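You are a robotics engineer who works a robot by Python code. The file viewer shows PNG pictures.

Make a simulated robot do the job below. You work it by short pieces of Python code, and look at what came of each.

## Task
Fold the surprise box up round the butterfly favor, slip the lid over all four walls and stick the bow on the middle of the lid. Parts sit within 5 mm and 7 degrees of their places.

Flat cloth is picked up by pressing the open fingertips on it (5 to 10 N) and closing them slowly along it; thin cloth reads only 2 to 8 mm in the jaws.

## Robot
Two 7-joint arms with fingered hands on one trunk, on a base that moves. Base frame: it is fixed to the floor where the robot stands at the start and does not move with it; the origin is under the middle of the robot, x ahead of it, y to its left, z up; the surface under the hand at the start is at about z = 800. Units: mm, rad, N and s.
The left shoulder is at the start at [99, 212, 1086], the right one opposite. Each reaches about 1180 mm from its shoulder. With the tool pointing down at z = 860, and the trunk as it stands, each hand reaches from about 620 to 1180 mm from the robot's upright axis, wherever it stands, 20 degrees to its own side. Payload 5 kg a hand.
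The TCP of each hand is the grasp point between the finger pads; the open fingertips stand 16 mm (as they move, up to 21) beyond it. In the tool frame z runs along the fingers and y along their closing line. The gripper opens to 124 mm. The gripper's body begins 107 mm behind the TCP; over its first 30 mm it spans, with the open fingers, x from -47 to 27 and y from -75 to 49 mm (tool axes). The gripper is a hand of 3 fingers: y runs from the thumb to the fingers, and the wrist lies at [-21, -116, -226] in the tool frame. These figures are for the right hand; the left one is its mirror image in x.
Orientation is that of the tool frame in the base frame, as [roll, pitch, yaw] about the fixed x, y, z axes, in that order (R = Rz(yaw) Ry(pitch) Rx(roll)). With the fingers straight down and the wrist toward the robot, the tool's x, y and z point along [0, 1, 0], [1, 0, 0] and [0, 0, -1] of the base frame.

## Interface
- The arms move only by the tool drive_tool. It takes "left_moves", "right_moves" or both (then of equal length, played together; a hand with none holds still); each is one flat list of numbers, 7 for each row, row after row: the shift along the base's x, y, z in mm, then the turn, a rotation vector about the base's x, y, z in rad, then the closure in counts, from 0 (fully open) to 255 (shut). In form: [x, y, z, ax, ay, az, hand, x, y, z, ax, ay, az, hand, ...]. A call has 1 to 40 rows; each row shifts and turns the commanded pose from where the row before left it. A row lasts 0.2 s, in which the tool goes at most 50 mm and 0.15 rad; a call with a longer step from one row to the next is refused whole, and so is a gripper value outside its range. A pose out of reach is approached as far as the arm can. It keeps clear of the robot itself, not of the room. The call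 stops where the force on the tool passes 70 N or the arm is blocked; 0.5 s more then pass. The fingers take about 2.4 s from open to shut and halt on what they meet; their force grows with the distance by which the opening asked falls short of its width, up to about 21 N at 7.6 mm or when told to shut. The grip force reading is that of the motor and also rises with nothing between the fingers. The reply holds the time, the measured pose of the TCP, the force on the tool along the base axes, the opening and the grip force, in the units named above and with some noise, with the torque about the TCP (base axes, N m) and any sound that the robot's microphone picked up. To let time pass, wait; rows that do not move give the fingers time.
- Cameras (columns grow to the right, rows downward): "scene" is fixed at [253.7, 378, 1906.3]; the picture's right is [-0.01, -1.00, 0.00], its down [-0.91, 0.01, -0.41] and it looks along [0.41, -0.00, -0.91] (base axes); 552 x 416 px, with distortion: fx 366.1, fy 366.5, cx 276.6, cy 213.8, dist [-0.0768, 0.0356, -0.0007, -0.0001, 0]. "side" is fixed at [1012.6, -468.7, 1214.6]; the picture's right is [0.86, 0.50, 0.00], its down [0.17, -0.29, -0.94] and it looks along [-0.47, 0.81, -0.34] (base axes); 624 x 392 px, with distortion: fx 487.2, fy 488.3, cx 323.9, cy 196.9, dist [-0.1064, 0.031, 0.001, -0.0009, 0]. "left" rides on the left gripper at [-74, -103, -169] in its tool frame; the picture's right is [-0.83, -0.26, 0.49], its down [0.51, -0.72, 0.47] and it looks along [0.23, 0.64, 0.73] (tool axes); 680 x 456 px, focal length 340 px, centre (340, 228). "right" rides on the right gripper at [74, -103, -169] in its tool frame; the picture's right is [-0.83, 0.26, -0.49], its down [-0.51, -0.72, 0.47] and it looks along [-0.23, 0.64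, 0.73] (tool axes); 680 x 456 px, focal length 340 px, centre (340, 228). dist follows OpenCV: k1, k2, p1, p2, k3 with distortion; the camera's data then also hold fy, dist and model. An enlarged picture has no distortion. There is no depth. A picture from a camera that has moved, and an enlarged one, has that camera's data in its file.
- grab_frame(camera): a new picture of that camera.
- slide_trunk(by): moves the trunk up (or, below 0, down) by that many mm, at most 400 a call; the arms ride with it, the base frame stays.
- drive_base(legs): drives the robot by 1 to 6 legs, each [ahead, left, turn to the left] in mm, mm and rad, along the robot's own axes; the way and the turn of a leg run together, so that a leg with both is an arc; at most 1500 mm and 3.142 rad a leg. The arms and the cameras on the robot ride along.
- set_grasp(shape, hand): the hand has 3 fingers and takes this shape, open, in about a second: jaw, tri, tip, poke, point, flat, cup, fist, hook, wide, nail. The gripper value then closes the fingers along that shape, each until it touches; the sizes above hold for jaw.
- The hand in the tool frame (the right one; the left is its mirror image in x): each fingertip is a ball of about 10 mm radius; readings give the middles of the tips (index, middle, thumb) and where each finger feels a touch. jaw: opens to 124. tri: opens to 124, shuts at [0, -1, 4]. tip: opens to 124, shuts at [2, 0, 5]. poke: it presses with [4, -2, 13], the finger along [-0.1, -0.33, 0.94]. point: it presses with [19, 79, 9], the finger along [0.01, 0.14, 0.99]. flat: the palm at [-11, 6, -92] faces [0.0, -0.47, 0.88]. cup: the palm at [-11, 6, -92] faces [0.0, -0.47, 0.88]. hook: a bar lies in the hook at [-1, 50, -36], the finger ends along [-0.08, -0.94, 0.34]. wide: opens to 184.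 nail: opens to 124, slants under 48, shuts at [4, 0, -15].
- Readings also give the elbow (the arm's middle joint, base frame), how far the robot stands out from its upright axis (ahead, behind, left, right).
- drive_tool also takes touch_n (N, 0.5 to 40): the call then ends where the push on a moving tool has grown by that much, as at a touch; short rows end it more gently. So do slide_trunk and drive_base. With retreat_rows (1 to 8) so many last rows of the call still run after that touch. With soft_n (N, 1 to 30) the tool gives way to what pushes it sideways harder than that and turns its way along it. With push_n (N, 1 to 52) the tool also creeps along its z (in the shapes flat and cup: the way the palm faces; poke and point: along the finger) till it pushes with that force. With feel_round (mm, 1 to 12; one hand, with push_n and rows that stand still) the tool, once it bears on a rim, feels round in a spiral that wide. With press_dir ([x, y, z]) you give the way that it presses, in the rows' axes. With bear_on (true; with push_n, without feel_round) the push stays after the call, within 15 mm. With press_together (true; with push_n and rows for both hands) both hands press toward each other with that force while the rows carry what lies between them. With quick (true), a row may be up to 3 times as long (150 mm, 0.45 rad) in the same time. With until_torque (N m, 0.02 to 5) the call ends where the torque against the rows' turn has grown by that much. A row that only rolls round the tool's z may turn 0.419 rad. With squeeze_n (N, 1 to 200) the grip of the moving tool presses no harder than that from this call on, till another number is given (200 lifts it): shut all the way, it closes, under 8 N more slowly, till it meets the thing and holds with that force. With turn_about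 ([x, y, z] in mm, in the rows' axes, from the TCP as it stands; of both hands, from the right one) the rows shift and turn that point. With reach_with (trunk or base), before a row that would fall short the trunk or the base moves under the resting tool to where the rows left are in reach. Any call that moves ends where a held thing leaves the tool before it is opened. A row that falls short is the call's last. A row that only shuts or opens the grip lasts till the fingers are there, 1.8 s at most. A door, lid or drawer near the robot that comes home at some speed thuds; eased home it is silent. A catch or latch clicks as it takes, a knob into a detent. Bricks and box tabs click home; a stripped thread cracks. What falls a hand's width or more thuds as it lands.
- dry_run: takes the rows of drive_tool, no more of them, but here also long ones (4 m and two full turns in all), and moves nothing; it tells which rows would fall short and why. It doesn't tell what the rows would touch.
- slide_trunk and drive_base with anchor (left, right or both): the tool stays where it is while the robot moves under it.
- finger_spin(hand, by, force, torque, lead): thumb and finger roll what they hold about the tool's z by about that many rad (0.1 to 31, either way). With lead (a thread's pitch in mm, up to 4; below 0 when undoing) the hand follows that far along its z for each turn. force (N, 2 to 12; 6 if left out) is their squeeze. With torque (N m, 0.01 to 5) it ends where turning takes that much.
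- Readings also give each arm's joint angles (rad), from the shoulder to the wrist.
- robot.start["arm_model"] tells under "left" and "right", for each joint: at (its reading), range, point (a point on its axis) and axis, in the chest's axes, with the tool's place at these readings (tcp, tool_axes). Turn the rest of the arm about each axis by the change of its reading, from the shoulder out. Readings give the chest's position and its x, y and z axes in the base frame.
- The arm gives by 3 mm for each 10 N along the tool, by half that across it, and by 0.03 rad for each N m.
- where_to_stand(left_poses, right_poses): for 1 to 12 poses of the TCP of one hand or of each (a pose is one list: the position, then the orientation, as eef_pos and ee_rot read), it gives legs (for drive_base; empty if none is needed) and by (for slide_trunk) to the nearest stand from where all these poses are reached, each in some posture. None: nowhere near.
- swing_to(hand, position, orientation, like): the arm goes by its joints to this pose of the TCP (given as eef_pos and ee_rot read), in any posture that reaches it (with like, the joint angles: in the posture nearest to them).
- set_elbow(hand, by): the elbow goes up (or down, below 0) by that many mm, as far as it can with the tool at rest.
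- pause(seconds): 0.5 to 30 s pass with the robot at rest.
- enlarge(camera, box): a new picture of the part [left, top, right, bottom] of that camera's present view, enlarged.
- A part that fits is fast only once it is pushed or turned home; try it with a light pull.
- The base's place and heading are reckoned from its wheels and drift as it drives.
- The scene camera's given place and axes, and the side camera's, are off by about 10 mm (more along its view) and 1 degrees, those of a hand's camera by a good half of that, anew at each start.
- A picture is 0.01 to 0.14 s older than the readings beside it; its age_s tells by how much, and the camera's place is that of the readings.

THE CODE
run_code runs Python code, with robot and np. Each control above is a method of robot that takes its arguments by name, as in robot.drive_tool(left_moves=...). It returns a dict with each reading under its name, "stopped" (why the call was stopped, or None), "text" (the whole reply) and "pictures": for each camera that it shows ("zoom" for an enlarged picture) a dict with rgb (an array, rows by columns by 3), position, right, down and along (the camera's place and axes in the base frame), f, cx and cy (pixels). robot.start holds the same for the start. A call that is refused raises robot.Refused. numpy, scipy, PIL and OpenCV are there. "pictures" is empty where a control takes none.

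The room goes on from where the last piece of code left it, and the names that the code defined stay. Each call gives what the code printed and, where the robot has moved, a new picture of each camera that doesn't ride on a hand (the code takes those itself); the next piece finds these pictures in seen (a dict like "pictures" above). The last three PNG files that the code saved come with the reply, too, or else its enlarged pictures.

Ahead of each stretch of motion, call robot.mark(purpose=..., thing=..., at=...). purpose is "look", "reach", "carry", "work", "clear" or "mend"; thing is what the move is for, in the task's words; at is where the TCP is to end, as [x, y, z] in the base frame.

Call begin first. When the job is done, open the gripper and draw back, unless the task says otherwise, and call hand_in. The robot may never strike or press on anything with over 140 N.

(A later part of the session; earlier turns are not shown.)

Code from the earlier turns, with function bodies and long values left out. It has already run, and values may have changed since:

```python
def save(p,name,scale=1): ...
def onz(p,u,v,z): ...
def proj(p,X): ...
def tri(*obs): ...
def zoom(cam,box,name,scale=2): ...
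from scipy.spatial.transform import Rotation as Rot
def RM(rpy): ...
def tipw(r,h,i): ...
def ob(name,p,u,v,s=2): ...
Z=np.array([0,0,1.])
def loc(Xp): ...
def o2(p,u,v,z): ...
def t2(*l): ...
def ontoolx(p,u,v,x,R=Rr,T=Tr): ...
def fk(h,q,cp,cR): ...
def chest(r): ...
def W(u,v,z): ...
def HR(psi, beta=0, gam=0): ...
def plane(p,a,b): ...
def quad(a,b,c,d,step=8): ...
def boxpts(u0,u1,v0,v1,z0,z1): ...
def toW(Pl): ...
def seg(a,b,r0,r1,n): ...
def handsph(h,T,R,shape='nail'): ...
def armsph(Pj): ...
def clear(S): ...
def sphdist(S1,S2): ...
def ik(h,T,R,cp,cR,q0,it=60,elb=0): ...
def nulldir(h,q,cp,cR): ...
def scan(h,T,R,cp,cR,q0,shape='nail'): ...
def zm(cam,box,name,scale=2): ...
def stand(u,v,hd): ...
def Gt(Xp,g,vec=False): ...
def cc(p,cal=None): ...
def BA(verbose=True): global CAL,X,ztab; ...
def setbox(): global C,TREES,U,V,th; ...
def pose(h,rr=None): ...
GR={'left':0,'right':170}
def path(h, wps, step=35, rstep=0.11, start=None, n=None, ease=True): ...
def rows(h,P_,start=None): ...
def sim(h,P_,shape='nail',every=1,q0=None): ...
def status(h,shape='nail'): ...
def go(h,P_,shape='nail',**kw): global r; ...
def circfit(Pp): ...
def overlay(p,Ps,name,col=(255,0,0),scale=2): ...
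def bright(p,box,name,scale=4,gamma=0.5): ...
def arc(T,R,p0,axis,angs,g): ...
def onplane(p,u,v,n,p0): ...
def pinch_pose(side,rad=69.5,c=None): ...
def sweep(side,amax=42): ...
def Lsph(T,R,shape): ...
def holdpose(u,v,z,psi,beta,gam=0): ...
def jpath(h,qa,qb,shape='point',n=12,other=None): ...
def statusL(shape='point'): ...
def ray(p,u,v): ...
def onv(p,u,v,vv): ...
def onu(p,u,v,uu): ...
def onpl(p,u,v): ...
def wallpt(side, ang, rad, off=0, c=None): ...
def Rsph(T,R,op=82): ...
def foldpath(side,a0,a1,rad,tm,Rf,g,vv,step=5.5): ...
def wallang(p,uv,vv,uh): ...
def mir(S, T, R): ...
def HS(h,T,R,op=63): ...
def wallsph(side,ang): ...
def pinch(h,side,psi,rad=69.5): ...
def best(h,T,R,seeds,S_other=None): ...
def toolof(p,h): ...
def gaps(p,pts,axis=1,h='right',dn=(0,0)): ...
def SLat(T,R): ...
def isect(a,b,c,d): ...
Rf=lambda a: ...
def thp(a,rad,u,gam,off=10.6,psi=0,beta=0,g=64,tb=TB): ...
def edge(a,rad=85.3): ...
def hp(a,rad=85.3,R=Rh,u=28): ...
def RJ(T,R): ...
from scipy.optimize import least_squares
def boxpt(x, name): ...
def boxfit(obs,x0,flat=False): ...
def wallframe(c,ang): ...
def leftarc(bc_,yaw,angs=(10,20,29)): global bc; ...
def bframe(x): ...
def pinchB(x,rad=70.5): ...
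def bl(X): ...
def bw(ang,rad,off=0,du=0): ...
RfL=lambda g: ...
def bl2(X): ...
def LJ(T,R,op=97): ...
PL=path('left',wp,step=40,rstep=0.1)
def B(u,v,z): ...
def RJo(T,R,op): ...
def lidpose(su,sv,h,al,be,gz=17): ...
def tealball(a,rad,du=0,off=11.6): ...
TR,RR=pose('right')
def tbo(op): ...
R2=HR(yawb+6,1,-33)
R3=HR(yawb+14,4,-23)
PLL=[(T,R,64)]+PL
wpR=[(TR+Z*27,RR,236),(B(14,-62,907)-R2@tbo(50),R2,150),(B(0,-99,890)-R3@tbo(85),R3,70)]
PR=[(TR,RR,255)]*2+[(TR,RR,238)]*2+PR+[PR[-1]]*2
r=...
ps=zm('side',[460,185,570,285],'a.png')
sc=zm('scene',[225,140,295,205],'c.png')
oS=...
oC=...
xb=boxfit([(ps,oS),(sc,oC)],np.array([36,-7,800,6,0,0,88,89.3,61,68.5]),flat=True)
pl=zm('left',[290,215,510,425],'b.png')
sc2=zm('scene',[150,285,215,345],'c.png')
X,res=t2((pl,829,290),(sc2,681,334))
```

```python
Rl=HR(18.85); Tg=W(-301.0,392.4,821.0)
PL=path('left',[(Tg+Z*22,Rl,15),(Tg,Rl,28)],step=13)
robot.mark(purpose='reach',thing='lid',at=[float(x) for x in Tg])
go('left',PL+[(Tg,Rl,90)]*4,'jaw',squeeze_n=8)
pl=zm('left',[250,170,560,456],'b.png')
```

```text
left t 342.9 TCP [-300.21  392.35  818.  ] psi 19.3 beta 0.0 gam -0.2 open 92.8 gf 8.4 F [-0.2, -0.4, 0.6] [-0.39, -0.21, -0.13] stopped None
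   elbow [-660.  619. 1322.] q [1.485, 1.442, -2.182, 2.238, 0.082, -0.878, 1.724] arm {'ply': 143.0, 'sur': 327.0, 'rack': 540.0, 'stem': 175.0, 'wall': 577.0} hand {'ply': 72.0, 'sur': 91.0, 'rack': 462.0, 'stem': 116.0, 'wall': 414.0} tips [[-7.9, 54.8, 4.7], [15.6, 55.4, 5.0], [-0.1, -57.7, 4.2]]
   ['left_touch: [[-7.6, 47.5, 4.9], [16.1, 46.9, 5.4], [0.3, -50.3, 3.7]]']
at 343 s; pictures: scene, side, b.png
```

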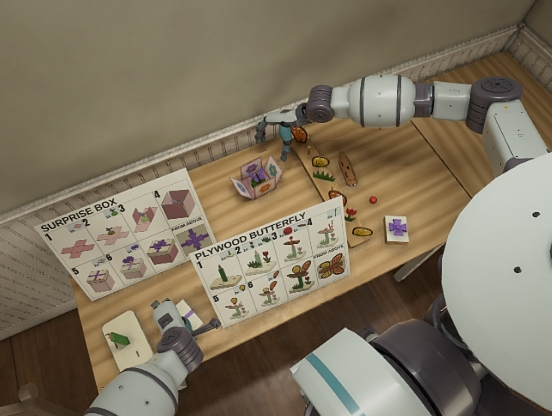

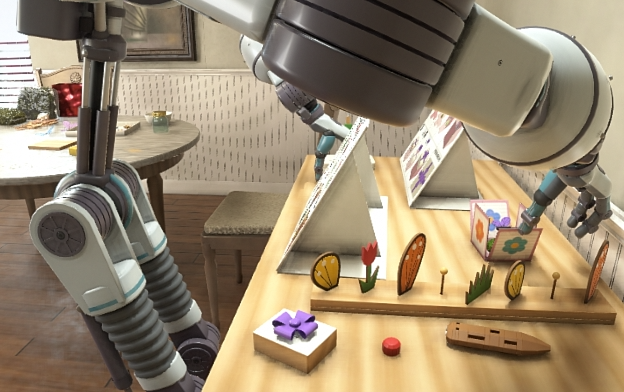

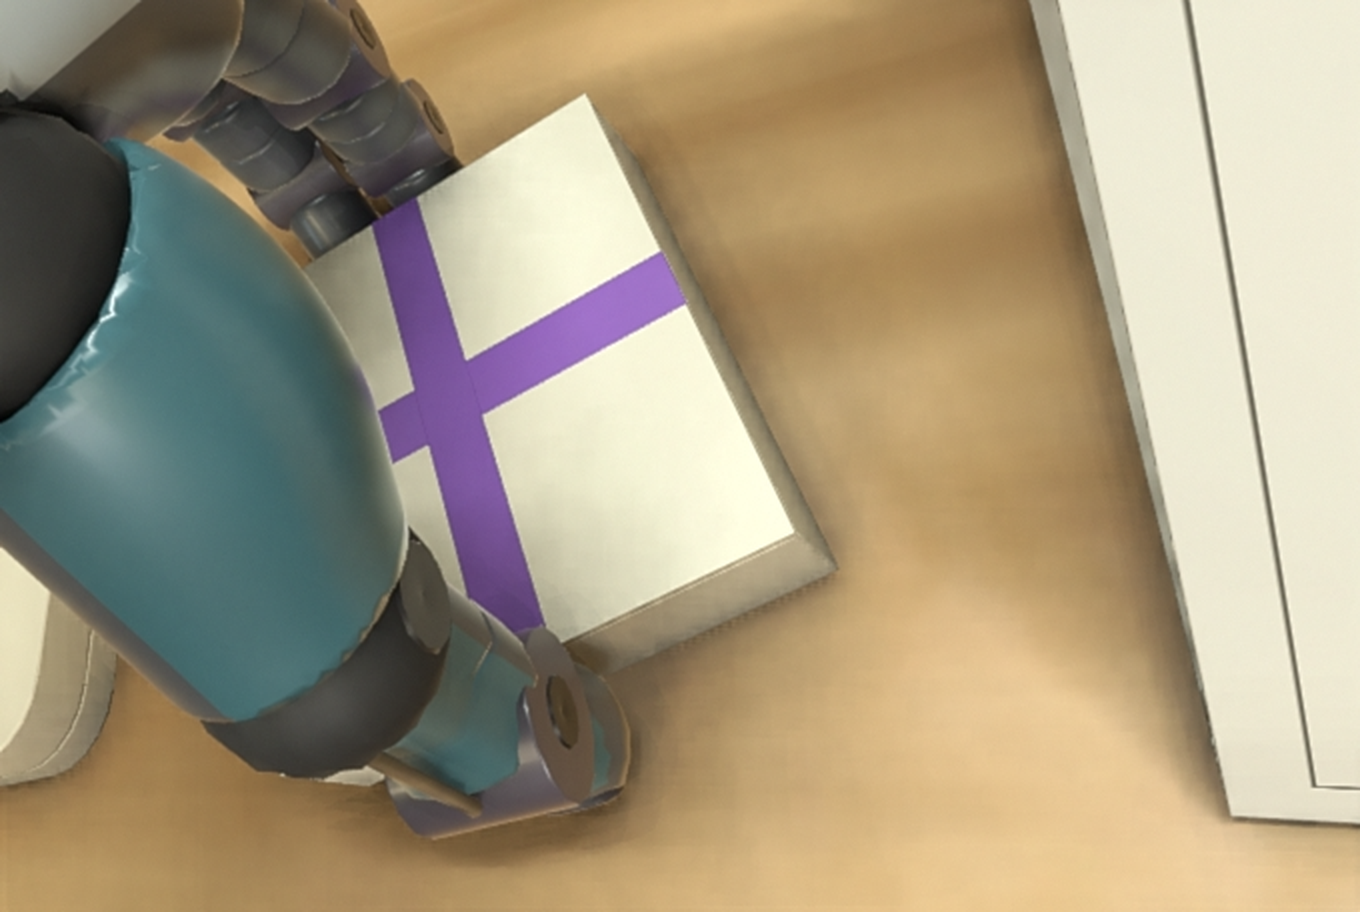

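```python
def lidpts(x):
    # tool frame; x: cx,cy,ztop,rz,rx,ry,side,rw,height
    a=x[6]/2; w=x[7]/2; Rr=Rot.from_euler('zxy',x[3:6],degrees=True).as_matrix()
    P={'B':(-a,a,0),'C':(-a,-a,0),'Cb':(-a,-a,x[8]),'Bb':(-a,a,x[8]),'A':(a,a,0),'D':(a,-a,0),'Ab':(a,a,x[8]),'Db':(a,-a,x[8]),'r1':(w,a,0),'r2':(-w,a,0),'r3':(-a,w,0),'r4':(-a,-w,0),'c1':(w,w,0),'c2':(-w,w,0),'c3':(-w,-w,0),'c4':(w,-w,0)}
    return {k:Rr@np.array(v,float)+x[:3] for k,v in P.items()}
def lidfit(p,obs,x0,fix=None):
    T_,R_=toolof(p,'left'); c=cc(p)
    def f(x):
        P=lidpts(x); e=[]
        for k,uv in obs.items():
            X=T_+R_@P[k]; e+=list((proj(c,X)-np.array(uv)/2)*((X-c['position'])@c['along'])/c['f'])
        return np.array(e+[(x[6]-x0[6])*5]+([] if fix is None else [(x[i]-x0[i])*5 for i in fix]))
    s=least_squares(f,x0); print('lid in tool: c %.1f %.1f ztop %.1f rz %.1f rx %.1f ry %.1f side %.1f rib %.1f h %.1f'%tuple(s.x),'rms %.2f'%np.sqrt(np.mean(s.fun**2))); return s.x
obsL={'B':(585,94),'C':(795,532),'Cb':(837,570),'r1':(373,224),'r2':(416,200),'r3':(663,252),'r4':(687,302),'c1':(414,390),'c2':(466,360),'c3':(484,414),'c4':(430,446)}
for sd in (96.5,97.3,98): xl=lidfit(pl,obsL,np.array([0,-1.5,-10,0,0,0,sd,13,27.]))
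print(loc(toolof(pl,'left')[0]))
```

```text
lid in tool: c -1.3 -3.5 ztop -11.1 rz -0.1 rx 0.4 ry -0.0 side 96.5 rib 11.8 h 25.0 rms 0.22
lid in tool: c -0.7 -2.7 ztop -9.7 rz -0.1 rx 0.4 ry -0.0 side 97.3 rib 11.9 h 25.2 rms 0.22
lid in tool: c -0.2 -1.9 ztop -8.5 rz -0.1 rx 0.4 ry -0.0 side 98.0 rib 12.0 h 25.4 rms 0.22
[-299.76  392.75  818.75]
at 343 s; pictures: none, as the robot has not moved
```

```python
o,eu,ev=bframe(xb); yawb=xb[3]
LC=np.array([-0.2,-1.7,17.0])   # rim centre in the tool frame
offL=np.array([2.0,1.0,1.2])
def lidpose(su,sv,h,al,be,dy=0):
    R_=HR(yawb+dy,be,al); return B(su+offL[0],sv+offL[1],h+offL[2])-R_@LC,R_
def lidS(T,R): return [(T+R@(LC+np.array([x,y,z])),1.0) for x in np.linspace(-49,49,9) for y in np.linspace(-49,49,9) for z in (0,-25) if z<0 or max(abs(x),abs(y))>48]
T,R=pose('left'); Th,Rh=lidpose(3,50,903,20,7)
wp=[(T+Z*45,R,90),(W(-222,388,1035),HR(18),90),(W(-125,272,1145),HR(15,0,2),90),(W(-65,140,1105),HR(11,2,7),90),(W(12,66,990),HR(8,5,15),90),(Th,Rh,90)]
PL=path('left',wp,step=38,rstep=0.09)
qL=np.array(r['left_joint angles']); cp,cR=chest(r)
for T_,R_,g in PL:
    qL,ok=ik('left',T_,R_,cp,cR,qL); Pj=fk('left',qL,cp,cR)[2]; Sh=LJ(T_,R_)+lidS(T_,R_); Sa=armsph(Pj); ca,ch=clear(Sa),clear(Sh)
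    print(loc(T_).round(),ok,loc(Pj[3]).round(),min(ca.values()),min(ch.values()),min(ch,key=ch.get),qL.round(2))
TR,RR=pose('right'); Rw=HR(yawb+15,4,-22); tb90=np.array([0,-55.3,4.2])
PR=path('right',[(tealball(69,58,0,17.5)-Rw@tb90,Rw,70)],n=8); PR=[(TR,RR,70)]*(len(PL)-8)+PR
rw=np.array(rows('left',PL)).reshape(-1,7); print(np.linalg.norm(rw[:,:3],axis=1).max(),bl(TR+RR@tb90),bl(PR[-1][0]+Rw@tb90))
print(robot.dry_run(left_moves=rows('left',PL),right_moves=rows('right',PR))['text'])
```

```text
[-300.  392.  839.] True [-674.  621. 1327.] 152.0 44.0 ply [ 1.52  1.47 -2.17  2.27  0.13 -0.89  1.67]
[-300.  392.  863.] True [-690.  621. 1333.] 162.0 44.0 ply [ 1.55  1.51 -2.15  2.31  0.19 -0.9   1.61]
[-298.  392.  888.] True [-705.  620. 1339.] 172.0 45.0 ply [ 1.59  1.55 -2.13  2.34  0.26 -0.92  1.53]
[-290.  392.  916.] True [-715.  619. 1343.] 179.0 47.0 ply [ 1.63  1.57 -2.09  2.37  0.36 -0.94  1.46]
[-277.  391.  946.] True [-718.  619. 1346.] 183.0 48.0 ply [ 1.67  1.58 -2.05  2.39  0.46 -0.97  1.39]
[-260.  391.  976.] True [-715.  619. 1348.] 186.0 49.0 ply [ 1.72  1.58 -2.    2.39  0.56 -1.    1.32]
[-241.  390. 1006.] True [-705.  620. 1351.] 193.0 48.0 ply [ 1.77  1.56 -1.95  2.39  0.66 -1.04  1.27]
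[-223.  388. 1034.] True [-693.  621. 1355.] 202.0 48.0 ply [ 1.81  1.54 -1.91  2.37  0.75 -1.08  1.23]
[-205.  380. 1062.] True [-677.  622. 1359.] 215.0 41.0 ply [ 1.85  1.51 -1.87  2.36  0.82 -1.11  1.2 ]
[-185.  361. 1091.] True [-649.  622. 1367.] 228.0 23.0 ply [ 1.89  1.45 -1.83  2.35  0.89 -1.16  1.2 ]
[-164.  333. 1118.] True [-612.  619. 1377.] 241.0 36.0 ply [ 1.92  1.37 -1.8   2.34  0.95 -1.21  1.23]
[-143.  302. 1138.] True [-572.  612. 1388.] 253.0 57.0 ply [ 1.94  1.28 -1.78  2.32  0.98 -1.25  1.27]
[-125.  271. 1145.] True [-535.  603. 1396.] 256.0 67.0 ply [ 1.94  1.2  -1.77  2.3   0.99 -1.27  1.32]
[-109.  239. 1141.] True [-501.  591. 1399.] 249.0 68.0 ply [ 1.93  1.13 -1.76  2.28  1.   -1.26  1.37]
[ -94.  201. 1132.] True [-464.  576. 1398.] 237.0 73.0 ply [ 1.91  1.04 -1.76  2.26  0.99 -1.25  1.42]
[ -80.  166. 1119.] True [-431.  559. 1394.] 223.0 59.0 sur [ 1.88  0.97 -1.76  2.22  0.97 -1.24  1.47]
[ -64.  139. 1104.] True [-405.  544. 1388.] 208.0 50.0 sur [ 1.85  0.9  -1.76  2.18  0.95 -1.21  1.5 ]
[ -47.  118. 1086.] True [-385.  531. 1377.] 191.0 42.0 sur [ 1.82  0.86 -1.77  2.13  0.94 -1.17  1.51]
[ -30.  100. 1062.] True [-367.  518. 1363.] 169.0 47.0 sur [ 1.77  0.81 -1.77  2.07  0.92 -1.12  1.52]
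[ -12.   85. 1035.] True [-353.  505. 1347.] 147.0 63.0 sur [ 1.73  0.77 -1.78  2.01  0.9  -1.07  1.53]
[   2.   73. 1009.] True [-342.  494. 1331.] 127.0 71.0 sur [ 1.69  0.74 -1.78  1.95  0.88 -1.01  1.53]
[ 14.  64. 985.] True [-334.  485. 1317.] 109.0 67.0 sur [ 1.65  0.71 -1.78  1.9   0.87 -0.96  1.52]
[ 24.  57. 962.] True [-329.  478. 1302.] 93.0 62.0 sur [ 1.62  0.69 -1.79  1.84  0.87 -0.9   1.51]
[ 32.  52. 940.] True [-325.  471. 1289.] 80.0 58.0 sur [ 1.59  0.67 -1.79  1.79  0.87 -0.85  1.5 ]
[ 38.  49. 920.] True [-323.  465. 1277.] 66.0 54.0 sur [ 1.56  0.66 -1.79  1.75  0.87 -0.8   1.49]
43.91791926097562 [ -0.8 -99.1 889.4] [  0.  -81.8 848.5]
every row is in reach
left fingertips at the last pose, as now bent (base frame): [[922.0, 509.0, 913.0], [910.0, 528.0, 905.0], [821.0, 459.0, 925.0]]
right fingertips at the last pose, as now bent (base frame): [[1004.0, 451.0, 844.0], [1020.0, 435.0, 835.0], [933.0, 367.0, 849.0]]
at 343 s; pictures: scene, side
```

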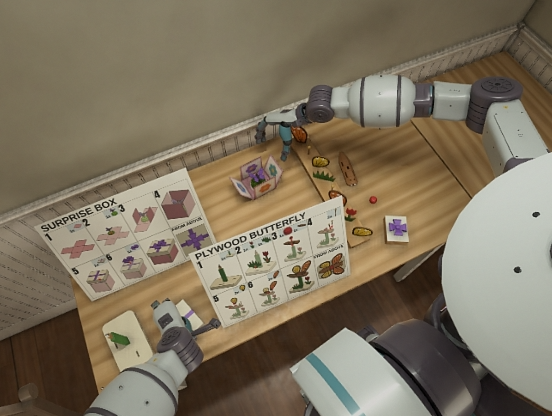

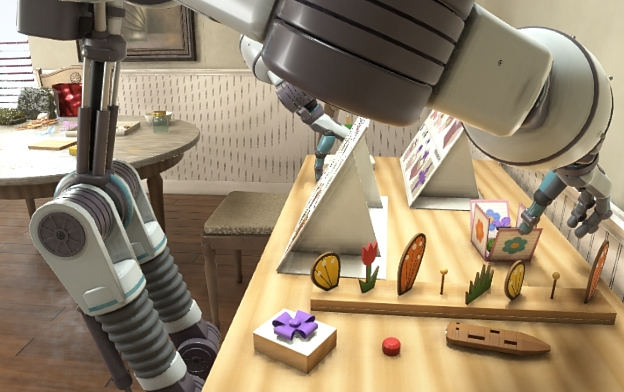

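```python
wp=[(T+Z*45,R,90),(W(-225,394,1070),HR(18),90),(W(-128,275,1152),HR(15,0,2),90),(W(-67,138,1108),HR(11,2,7),90),(W(12,66,990),HR(8,5,15),90),(Th,Rh,90)]
PL=path('left',wp,step=38,rstep=0.09)
print(min(min(clear(LJ(T_,R_)+lidS(T_,R_)).values()) for T_,R_,g in PL),len(PL))
PR=path('right',[(tealball(69,58,0,17.5)-Rw@tb90,Rw,70)],n=8); PR=[(TR,RR,70)]*(len(PL)-8)+PR
robot.mark(purpose='carry',thing='lid',at=[float(x) for x in lidpose(0,0,861,0,0)[0]])
r=robot.drive_tool(left_moves=rows('left',PL),right_moves=rows('right',PR)); status('left','jaw'); status('right','jaw')
ps=zm('side',[455,165,575,275],'a.png')
pl=zm('left',[250,150,590,456],'b.png')
pr=zm('right',[60,170,400,456],'c.png')
```

```text
41.0 26
left t 348.6 TCP [ 37.84  48.58 922.5 ] psi 6.2 beta 7.0 gam 19.7 open 92.7 gf 8.3 F [-0.3, 0.8, 0.7] None stopped None
   elbow [-325.  468. 1265.] q [1.531, 0.66, -1.749, 1.752, 0.873, -0.822, 1.459] arm {'ply': 63.0, 'sur': 85.0, 'rack': 337.0, 'stem': 235.0, 'wall': 221.0} hand {'ply': 114.0, 'sur': 56.0, 'rack': 221.0, 'stem': 439.0, 'wall': 68.0} tips [[-7.9, 54.8, 4.7], [15.6, 55.4, 5.0], [-0.1, -57.7, 4.2]]
   ['left_touch: [[-7.0, 48.0, 5.1], [16.2, 47.8, 5.1], [0.2, -50.8, 4.4]]']
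right t 348.6 TCP [ 98.78 -70.48 849.1 ] psi 21.2 beta 3.6 gam -22.1 open 90.4 gf 0.1 F [1.0, -0.2, 0.0] None stopped None
   elbow [-226. -528. 1194.] q [1.278, 0.778, -1.52, 1.539, 1.122, -0.6, 0.805] arm {'ply': 191.0, 'sur': 361.0, 'rack': 95.0, 'stem': 778.0, 'wall': 121.0} hand {'ply': 220.0, 'sur': 280.0, 'rack': 32.0, 'stem': 694.0, 'wall': 4.0} tips [[8.9, 54.3, 5.2], [-16.1, 53.5, 4.8], [0.0, -55.3, 4.2]]
   ['left_touch: [[-7.0, 48.0, 5.1], [16.2, 47.8, 5.1], [0.2, -50.8, 4.4]]']
at 349 s; pictures: scene, side, a.png, b.png, c.png
```

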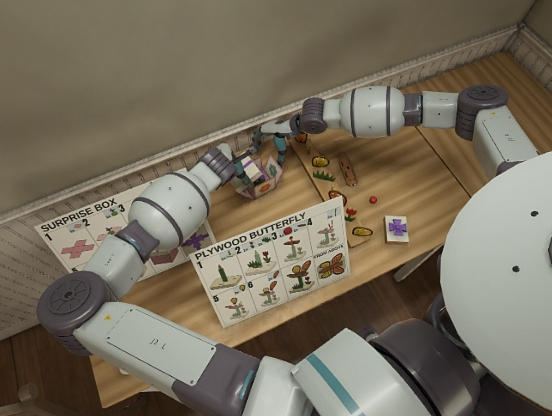

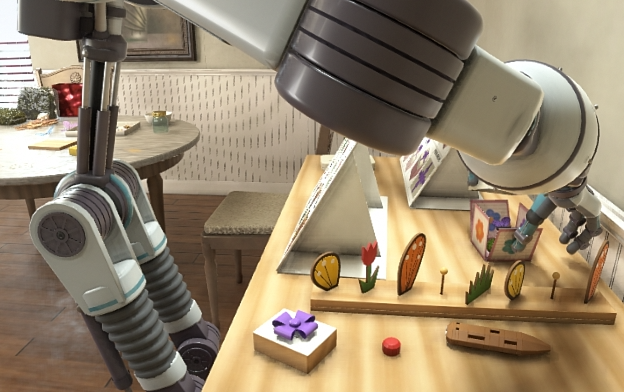

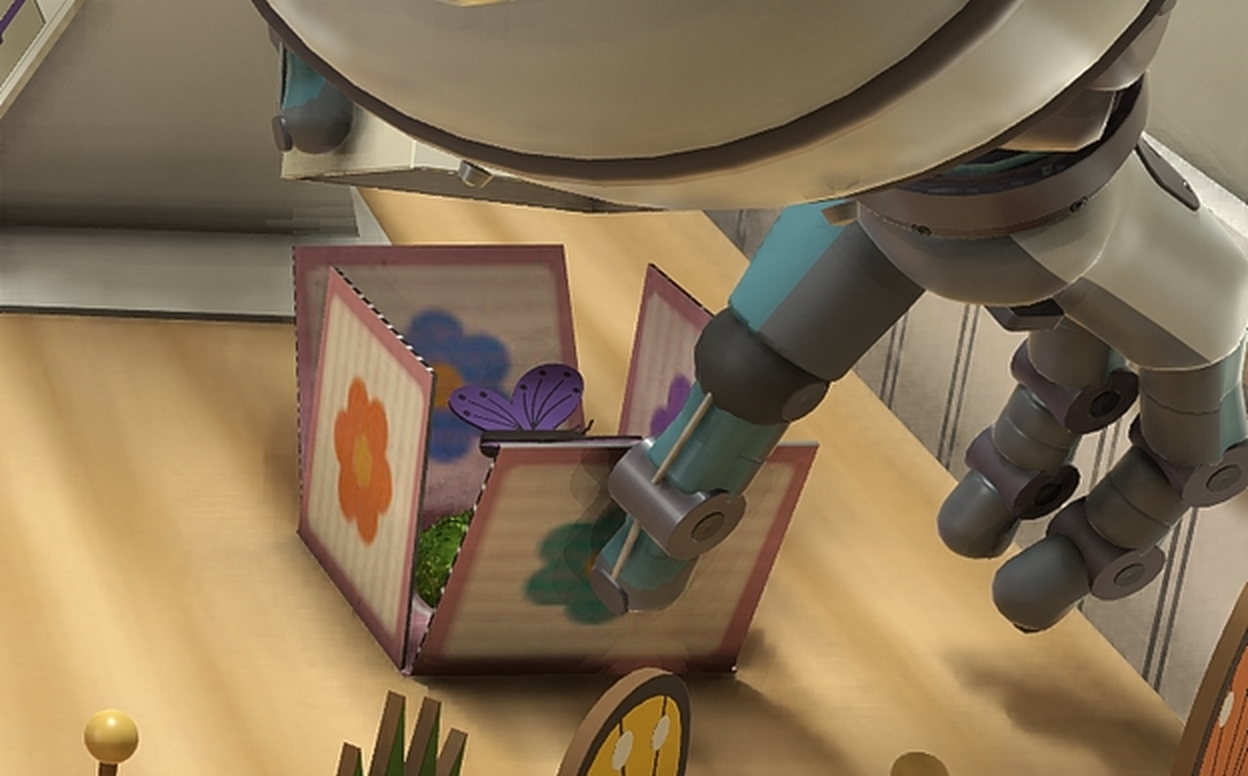

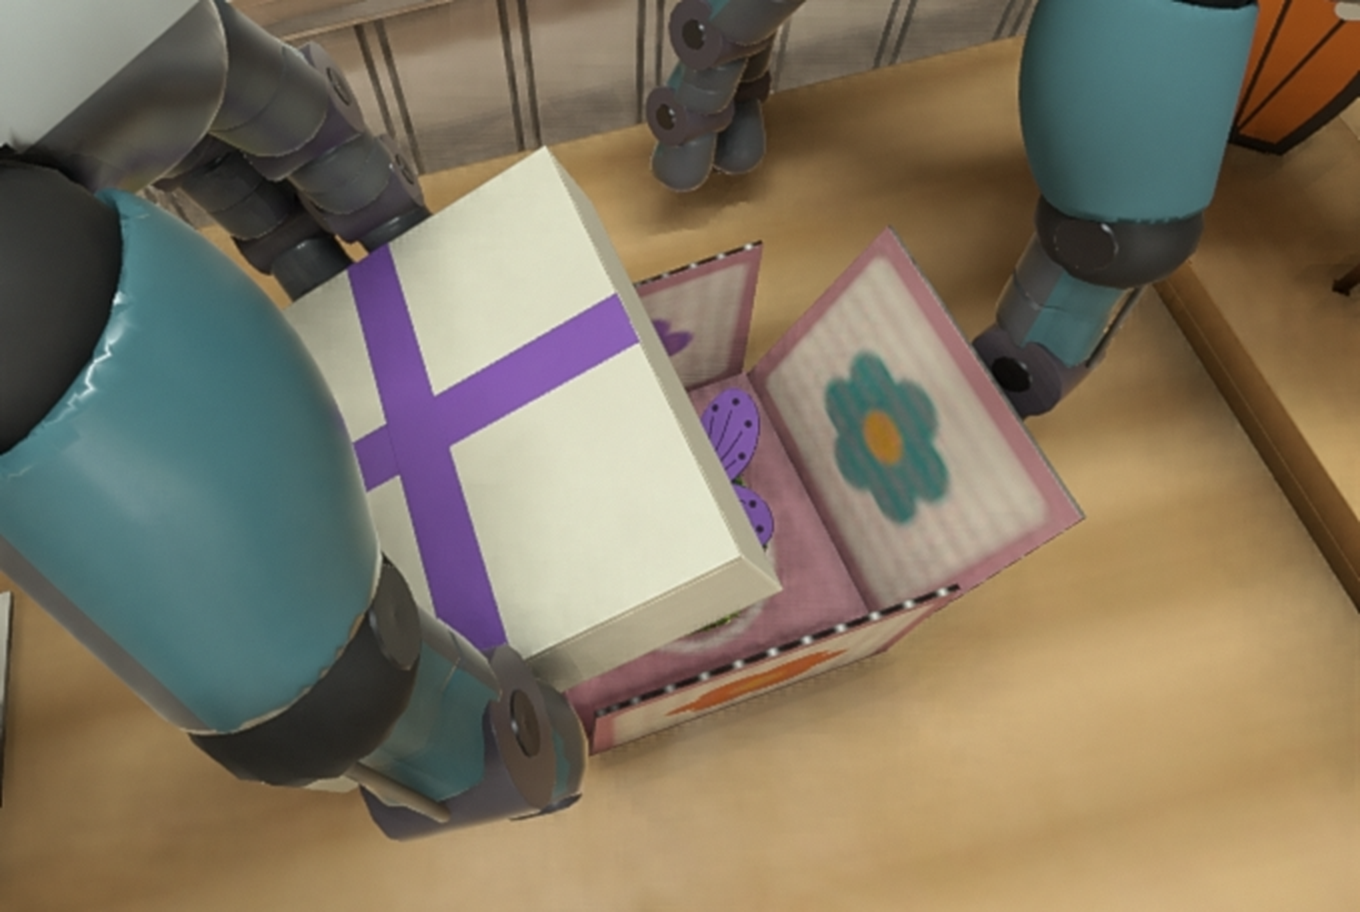

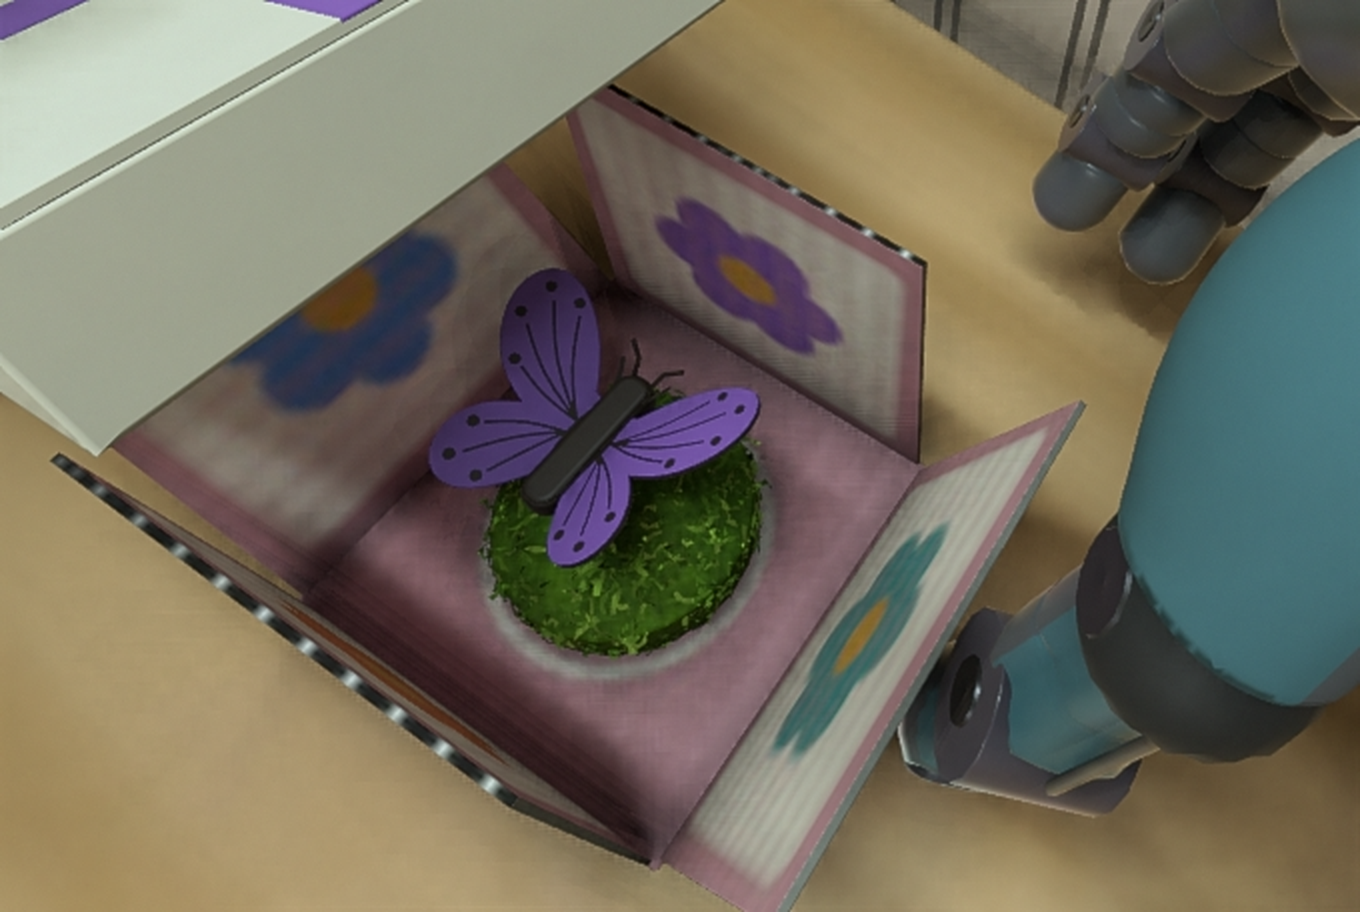

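```python
pr1=pr; ps1=ps
pr=zm('right',[10,90,350,400],'c.png')
sc=zm('scene',[222,138,292,203],'b.png')
ps=zm('side',[472,175,532,225],'a.png')
```

```text
at 349 s; pictures: c.png, b.png, a.png
```

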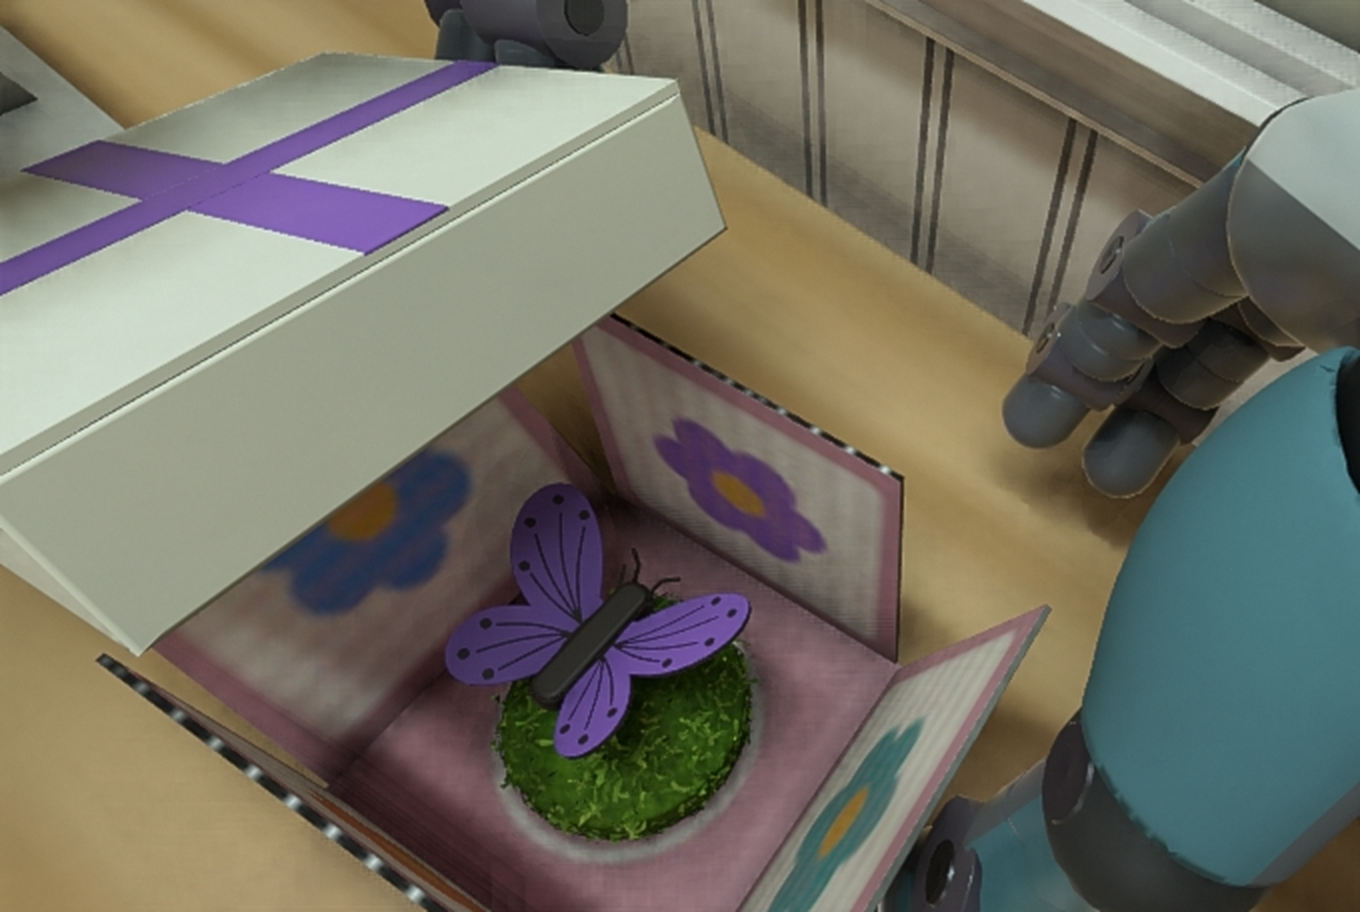

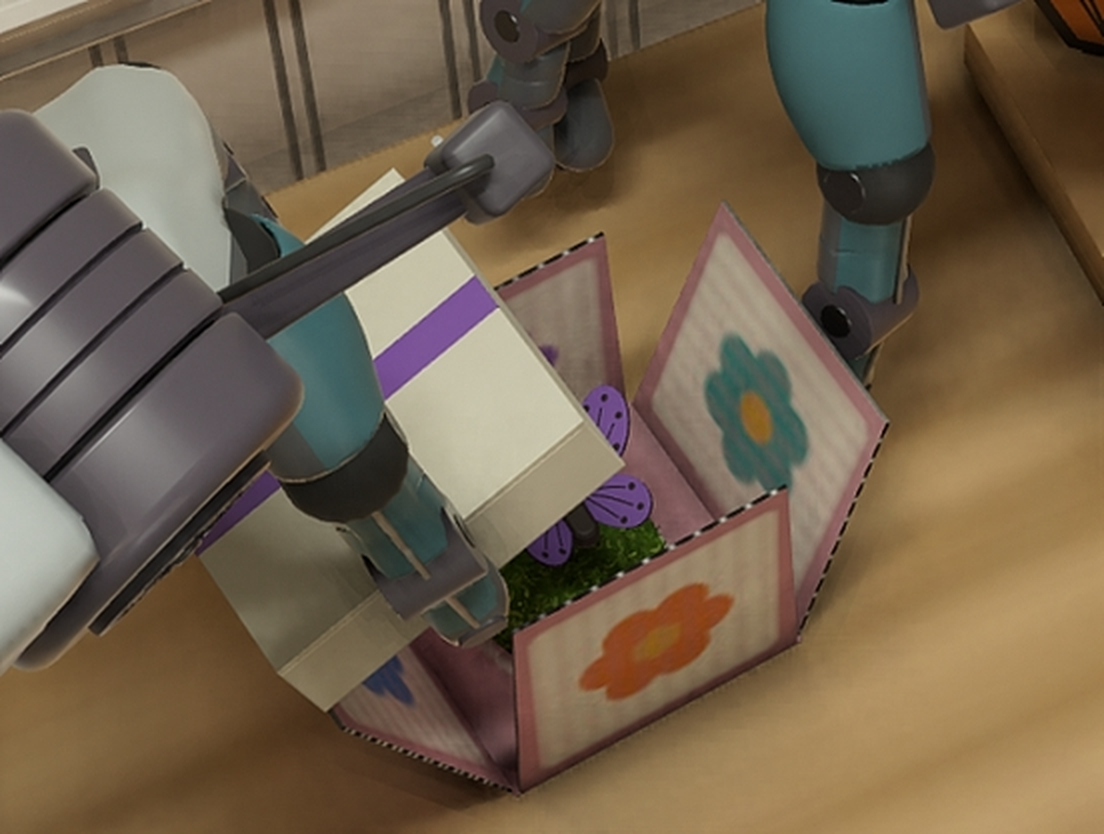

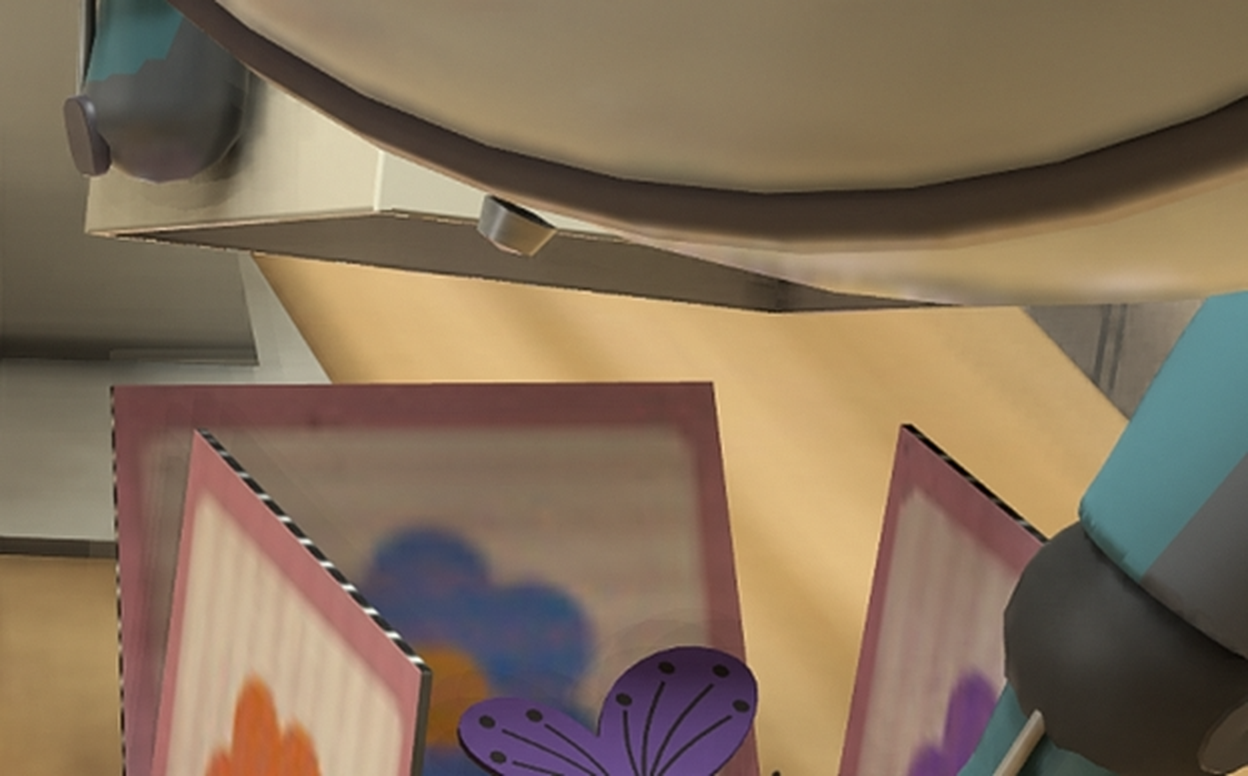

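```python
def lidW(y,k):
    # y: su,sv,h(rim centre, box frame), yaw,al,be, top side, rim side, height
    at,ar,hh=y[6]/2,y[7]/2,y[8]; w=6
    P={'B':(-at,at,-hh),'C':(-at,-at,-hh),'A':(at,at,-hh),'D':(at,-at,-hh),'Bb':(-ar,ar,0),'Cb':(-ar,-ar,0),'Ab':(ar,ar,0),'Db':(ar,-ar,0),'r1':(w,at,-hh),'r2':(-w,at,-hh),'r3':(-at,w,-hh),'r4':(-at,-w,-hh),'r5':(at,w,-hh),'r6':(at,-w,-hh),'r7':(w,-at,-hh),'r8':(-w,-at,-hh),'c1':(w,w,-hh),'c2':(-w,w,-hh),'c3':(-w,-w,-hh),'c4':(w,-w,-hh)}
    return np.array(P[k],float)
def joint(obs,x0,y0,fixsize=False,wprior=0.02):
    names=sorted({p['cam'] for p,_,_ in obs}); cams=[(names.index(p['cam']),cc(p),db,dl) for p,db,dl in obs]
    def unpack(z): return z[:10],z[10:19],z[19:].reshape(-1,6)
    def f(z):
        x,y,cz=unpack(z); o_,eu_,ev_=bframe(x); R_=HR(x[3]+y[3],y[5],y[4]); c0=o_+eu_*y[0]+ev_*y[1]+Z*(y[2]-800); e=[]
        for i,c,db,dl in cams:
            Q=Rot.from_rotvec(cz[i,3:]/1000).as_matrix(); c2=dict(c,position=c['position']+cz[i,:3],right=Q@c['right'],down=Q@c['down'],along=Q@c['along'])
            for n,uv in list(db.items())+[('L'+k,v) for k,v in dl.items()]:
                X=c0+R_@lidW(y,n[1:]) if n[0]=='L' else boxpt(x,n)
                e+=list((proj(c2,X)-np.array(uv)/2)*((X-c2['position'])@c2['along'])/c2['f'])
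        e+=list((x-x0)*np.array([wprior,wprior,5,wprior,5,5,wprior,wprior,wprior,wprior])); e+=list((y-y0)*np.array([wprior]*6+[3 if fixsize else 0.01]*3))
        e+=list((cz*np.array([0.12]*3+[0.06]*3)).ravel()); return np.array(e)
    s=least_squares(f,np.r_[x0,y0,np.zeros(6*len(names))]); x,y,cz=unpack(s.x)
    print('box u %.1f v %.1f z %.1f yaw %.1f (%.1f %.1f) | purple %.1f orange %.1f blue %.1f teal %.1f'%tuple(x))
    print('lid su %.1f sv %.1f h %.1f dyaw %.1f al %.1f be %.1f | top %.1f rim %.1f height %.1f'%tuple(y),'rms %.2f max %.2f'%(np.sqrt(np.mean(s.fun**2)),np.abs(s.fun).max()))
    return x,y
obs=[(pr,{'pt':(902,477),'tp':(1047,606),'ob':(100,659),'Bpt':(897,665)},{'B':(677,80),'Bb':(726,229),'Cb':(139,655),'A':(323,53),'r3':(446,207),'r4':(365,253),'r2':(497,63),'r5':(100,141),'r6':(22,170)}),
(pr1,{'Bot':(655,868),'ot':(514,802),'ob':(56,457),'pt':(925,263),'tp':(1082,403)},{'Cb':(97,454)}),
(sc,{'pt':(603,235),'tp':(724,202),'to':(888,423),'ot':(786,487),'ob':(513,631),'Bot':(799,641),'Bob':(517,795)},{'B':(393,168),'C':(584,421),'Cb':(624,464),'D':(279,669),'Db':(326,711),'r3':(475,276),'r4':(498,305)}),
(ps,{'bo':(113,386),'bp':(712,382),'ob':(200,430),'pb':(905,425),'ot':(426,670)},{'Db':(85,233),'Cb':(378,209),'Ab':(778,312)}),
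(ps1,{'Bot':(406,670),'Bpt':(735,669),'Bob':(299,532),'to':(497,446),'tp':(819,444)},{}),
(pl,{'pt':(760,243),'tp':(890,226),'to':(1083,516),'ot':(958,589),'ob':(596,714),'Bpt':(747,373)},{'B':(545,147),'C':(741,556),'Cb':(780,588),'r1':(348,266),'r2':(389,243),'r3':(617,293),'r4':(640,341),'c1':(387,425),'c2':(435,396),'c3':(451,446),'c4':(402,475)})]
xj,yj=joint(obs,xb,np.array([3,50,903,0,20,7,97,98,25.5]))
T,R=pose('left'); print('reading: rim centre',bl(T+R@LC))
```

```text
box u 37.7 v -6.7 z 799.9 yaw 6.7 (-0.0 0.0) | purple 89.2 orange 89.3 blue 60.4 teal 69.2
lid su 5.0 sv 47.6 h 905.8 dyaw -0.6 al 20.7 be 6.9 | top 96.8 rim 96.5 height 26.0 rms 0.24 max 0.85
reading: rim centre [  4.6  50.7 906.9]
at 349 s; pictures: none, as the robot has not moved
```

```python
Tnow,Rnow=pose('left'); yref=yj.copy(); oj,euj,evj=bframe(xj)
def lidrel(su,sv,h,al,be,dy=0):
    # pose that moves the lid from its measured state to the given one
    Rm_=HR(xj[3]+yref[3],yref[5],yref[4]); cm=oj+euj*yref[0]+evj*yref[1]+Z*(yref[2]-800)
    Rt=HR(xj[3]+dy,be,al); ct=oj+euj*su+evj*sv+Z*(h-800)
    R_=Rt@Rm_.T@Rnow; return (Tnow+Rnow@LC+(ct-cm)-R_@LC,R_,90)
P=[lidrel(4.3,48,899,20.6,7),lidrel(3.6,48.3,893,20.5,7),lidrel(3.5,48.3,888,20.5,7),lidrel(3.5,48.3,884,20.5,7),lidrel(3.5,48.3,881.5,20.5,7),lidrel(1.5,47.5,881,20.5,7),lidrel(-0.5,46.5,881,20.5,7),lidrel(-2.5,45,881,20.5,7)]
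robot.mark(purpose='carry',thing='lid',at=[float(x) for x in lidrel(0,0,861,0,0)[0]])
go('left',P,'jaw',touch_n=2)
ps=zm('side',[455,175,565,275],'a.png')
sc=zm('scene',[222,138,292,203],'b.png')
pr=zm('right',[10,150,400,456],'c.png')
pl=zm('left',[250,150,590,456],'d.png')
```

```text
left t 350.6 TCP [ 31.28  44.95 896.6 ] psi 6.7 beta 6.9 gam 19.8 open 92.7 gf 8.1 F [-0.9, -0.1, -0.4] None stopped None
   elbow [-327.  465. 1247.] q [1.485, 0.654, -1.744, 1.747, 0.813, -0.819, 1.491] arm {'ply': 40.0, 'sur': 82.0, 'rack': 318.0, 'stem': 220.0, 'wall': 230.0} hand {'ply': 97.0, 'sur': 57.0, 'rack': 210.0, 'stem': 432.0, 'wall': 75.0} tips [[-7.9, 54.8, 4.7], [15.6, 55.4, 5.0], [-0.1, -57.7, 4.2]]
   ['left_touch: [[-8.5, 48.3, 4.6], [15.7, 47.9, 4.3], [-0.2, -50.2, 4.0]]']
at 351 s; pictures: scene, side, b.png, c.png, d.png
```

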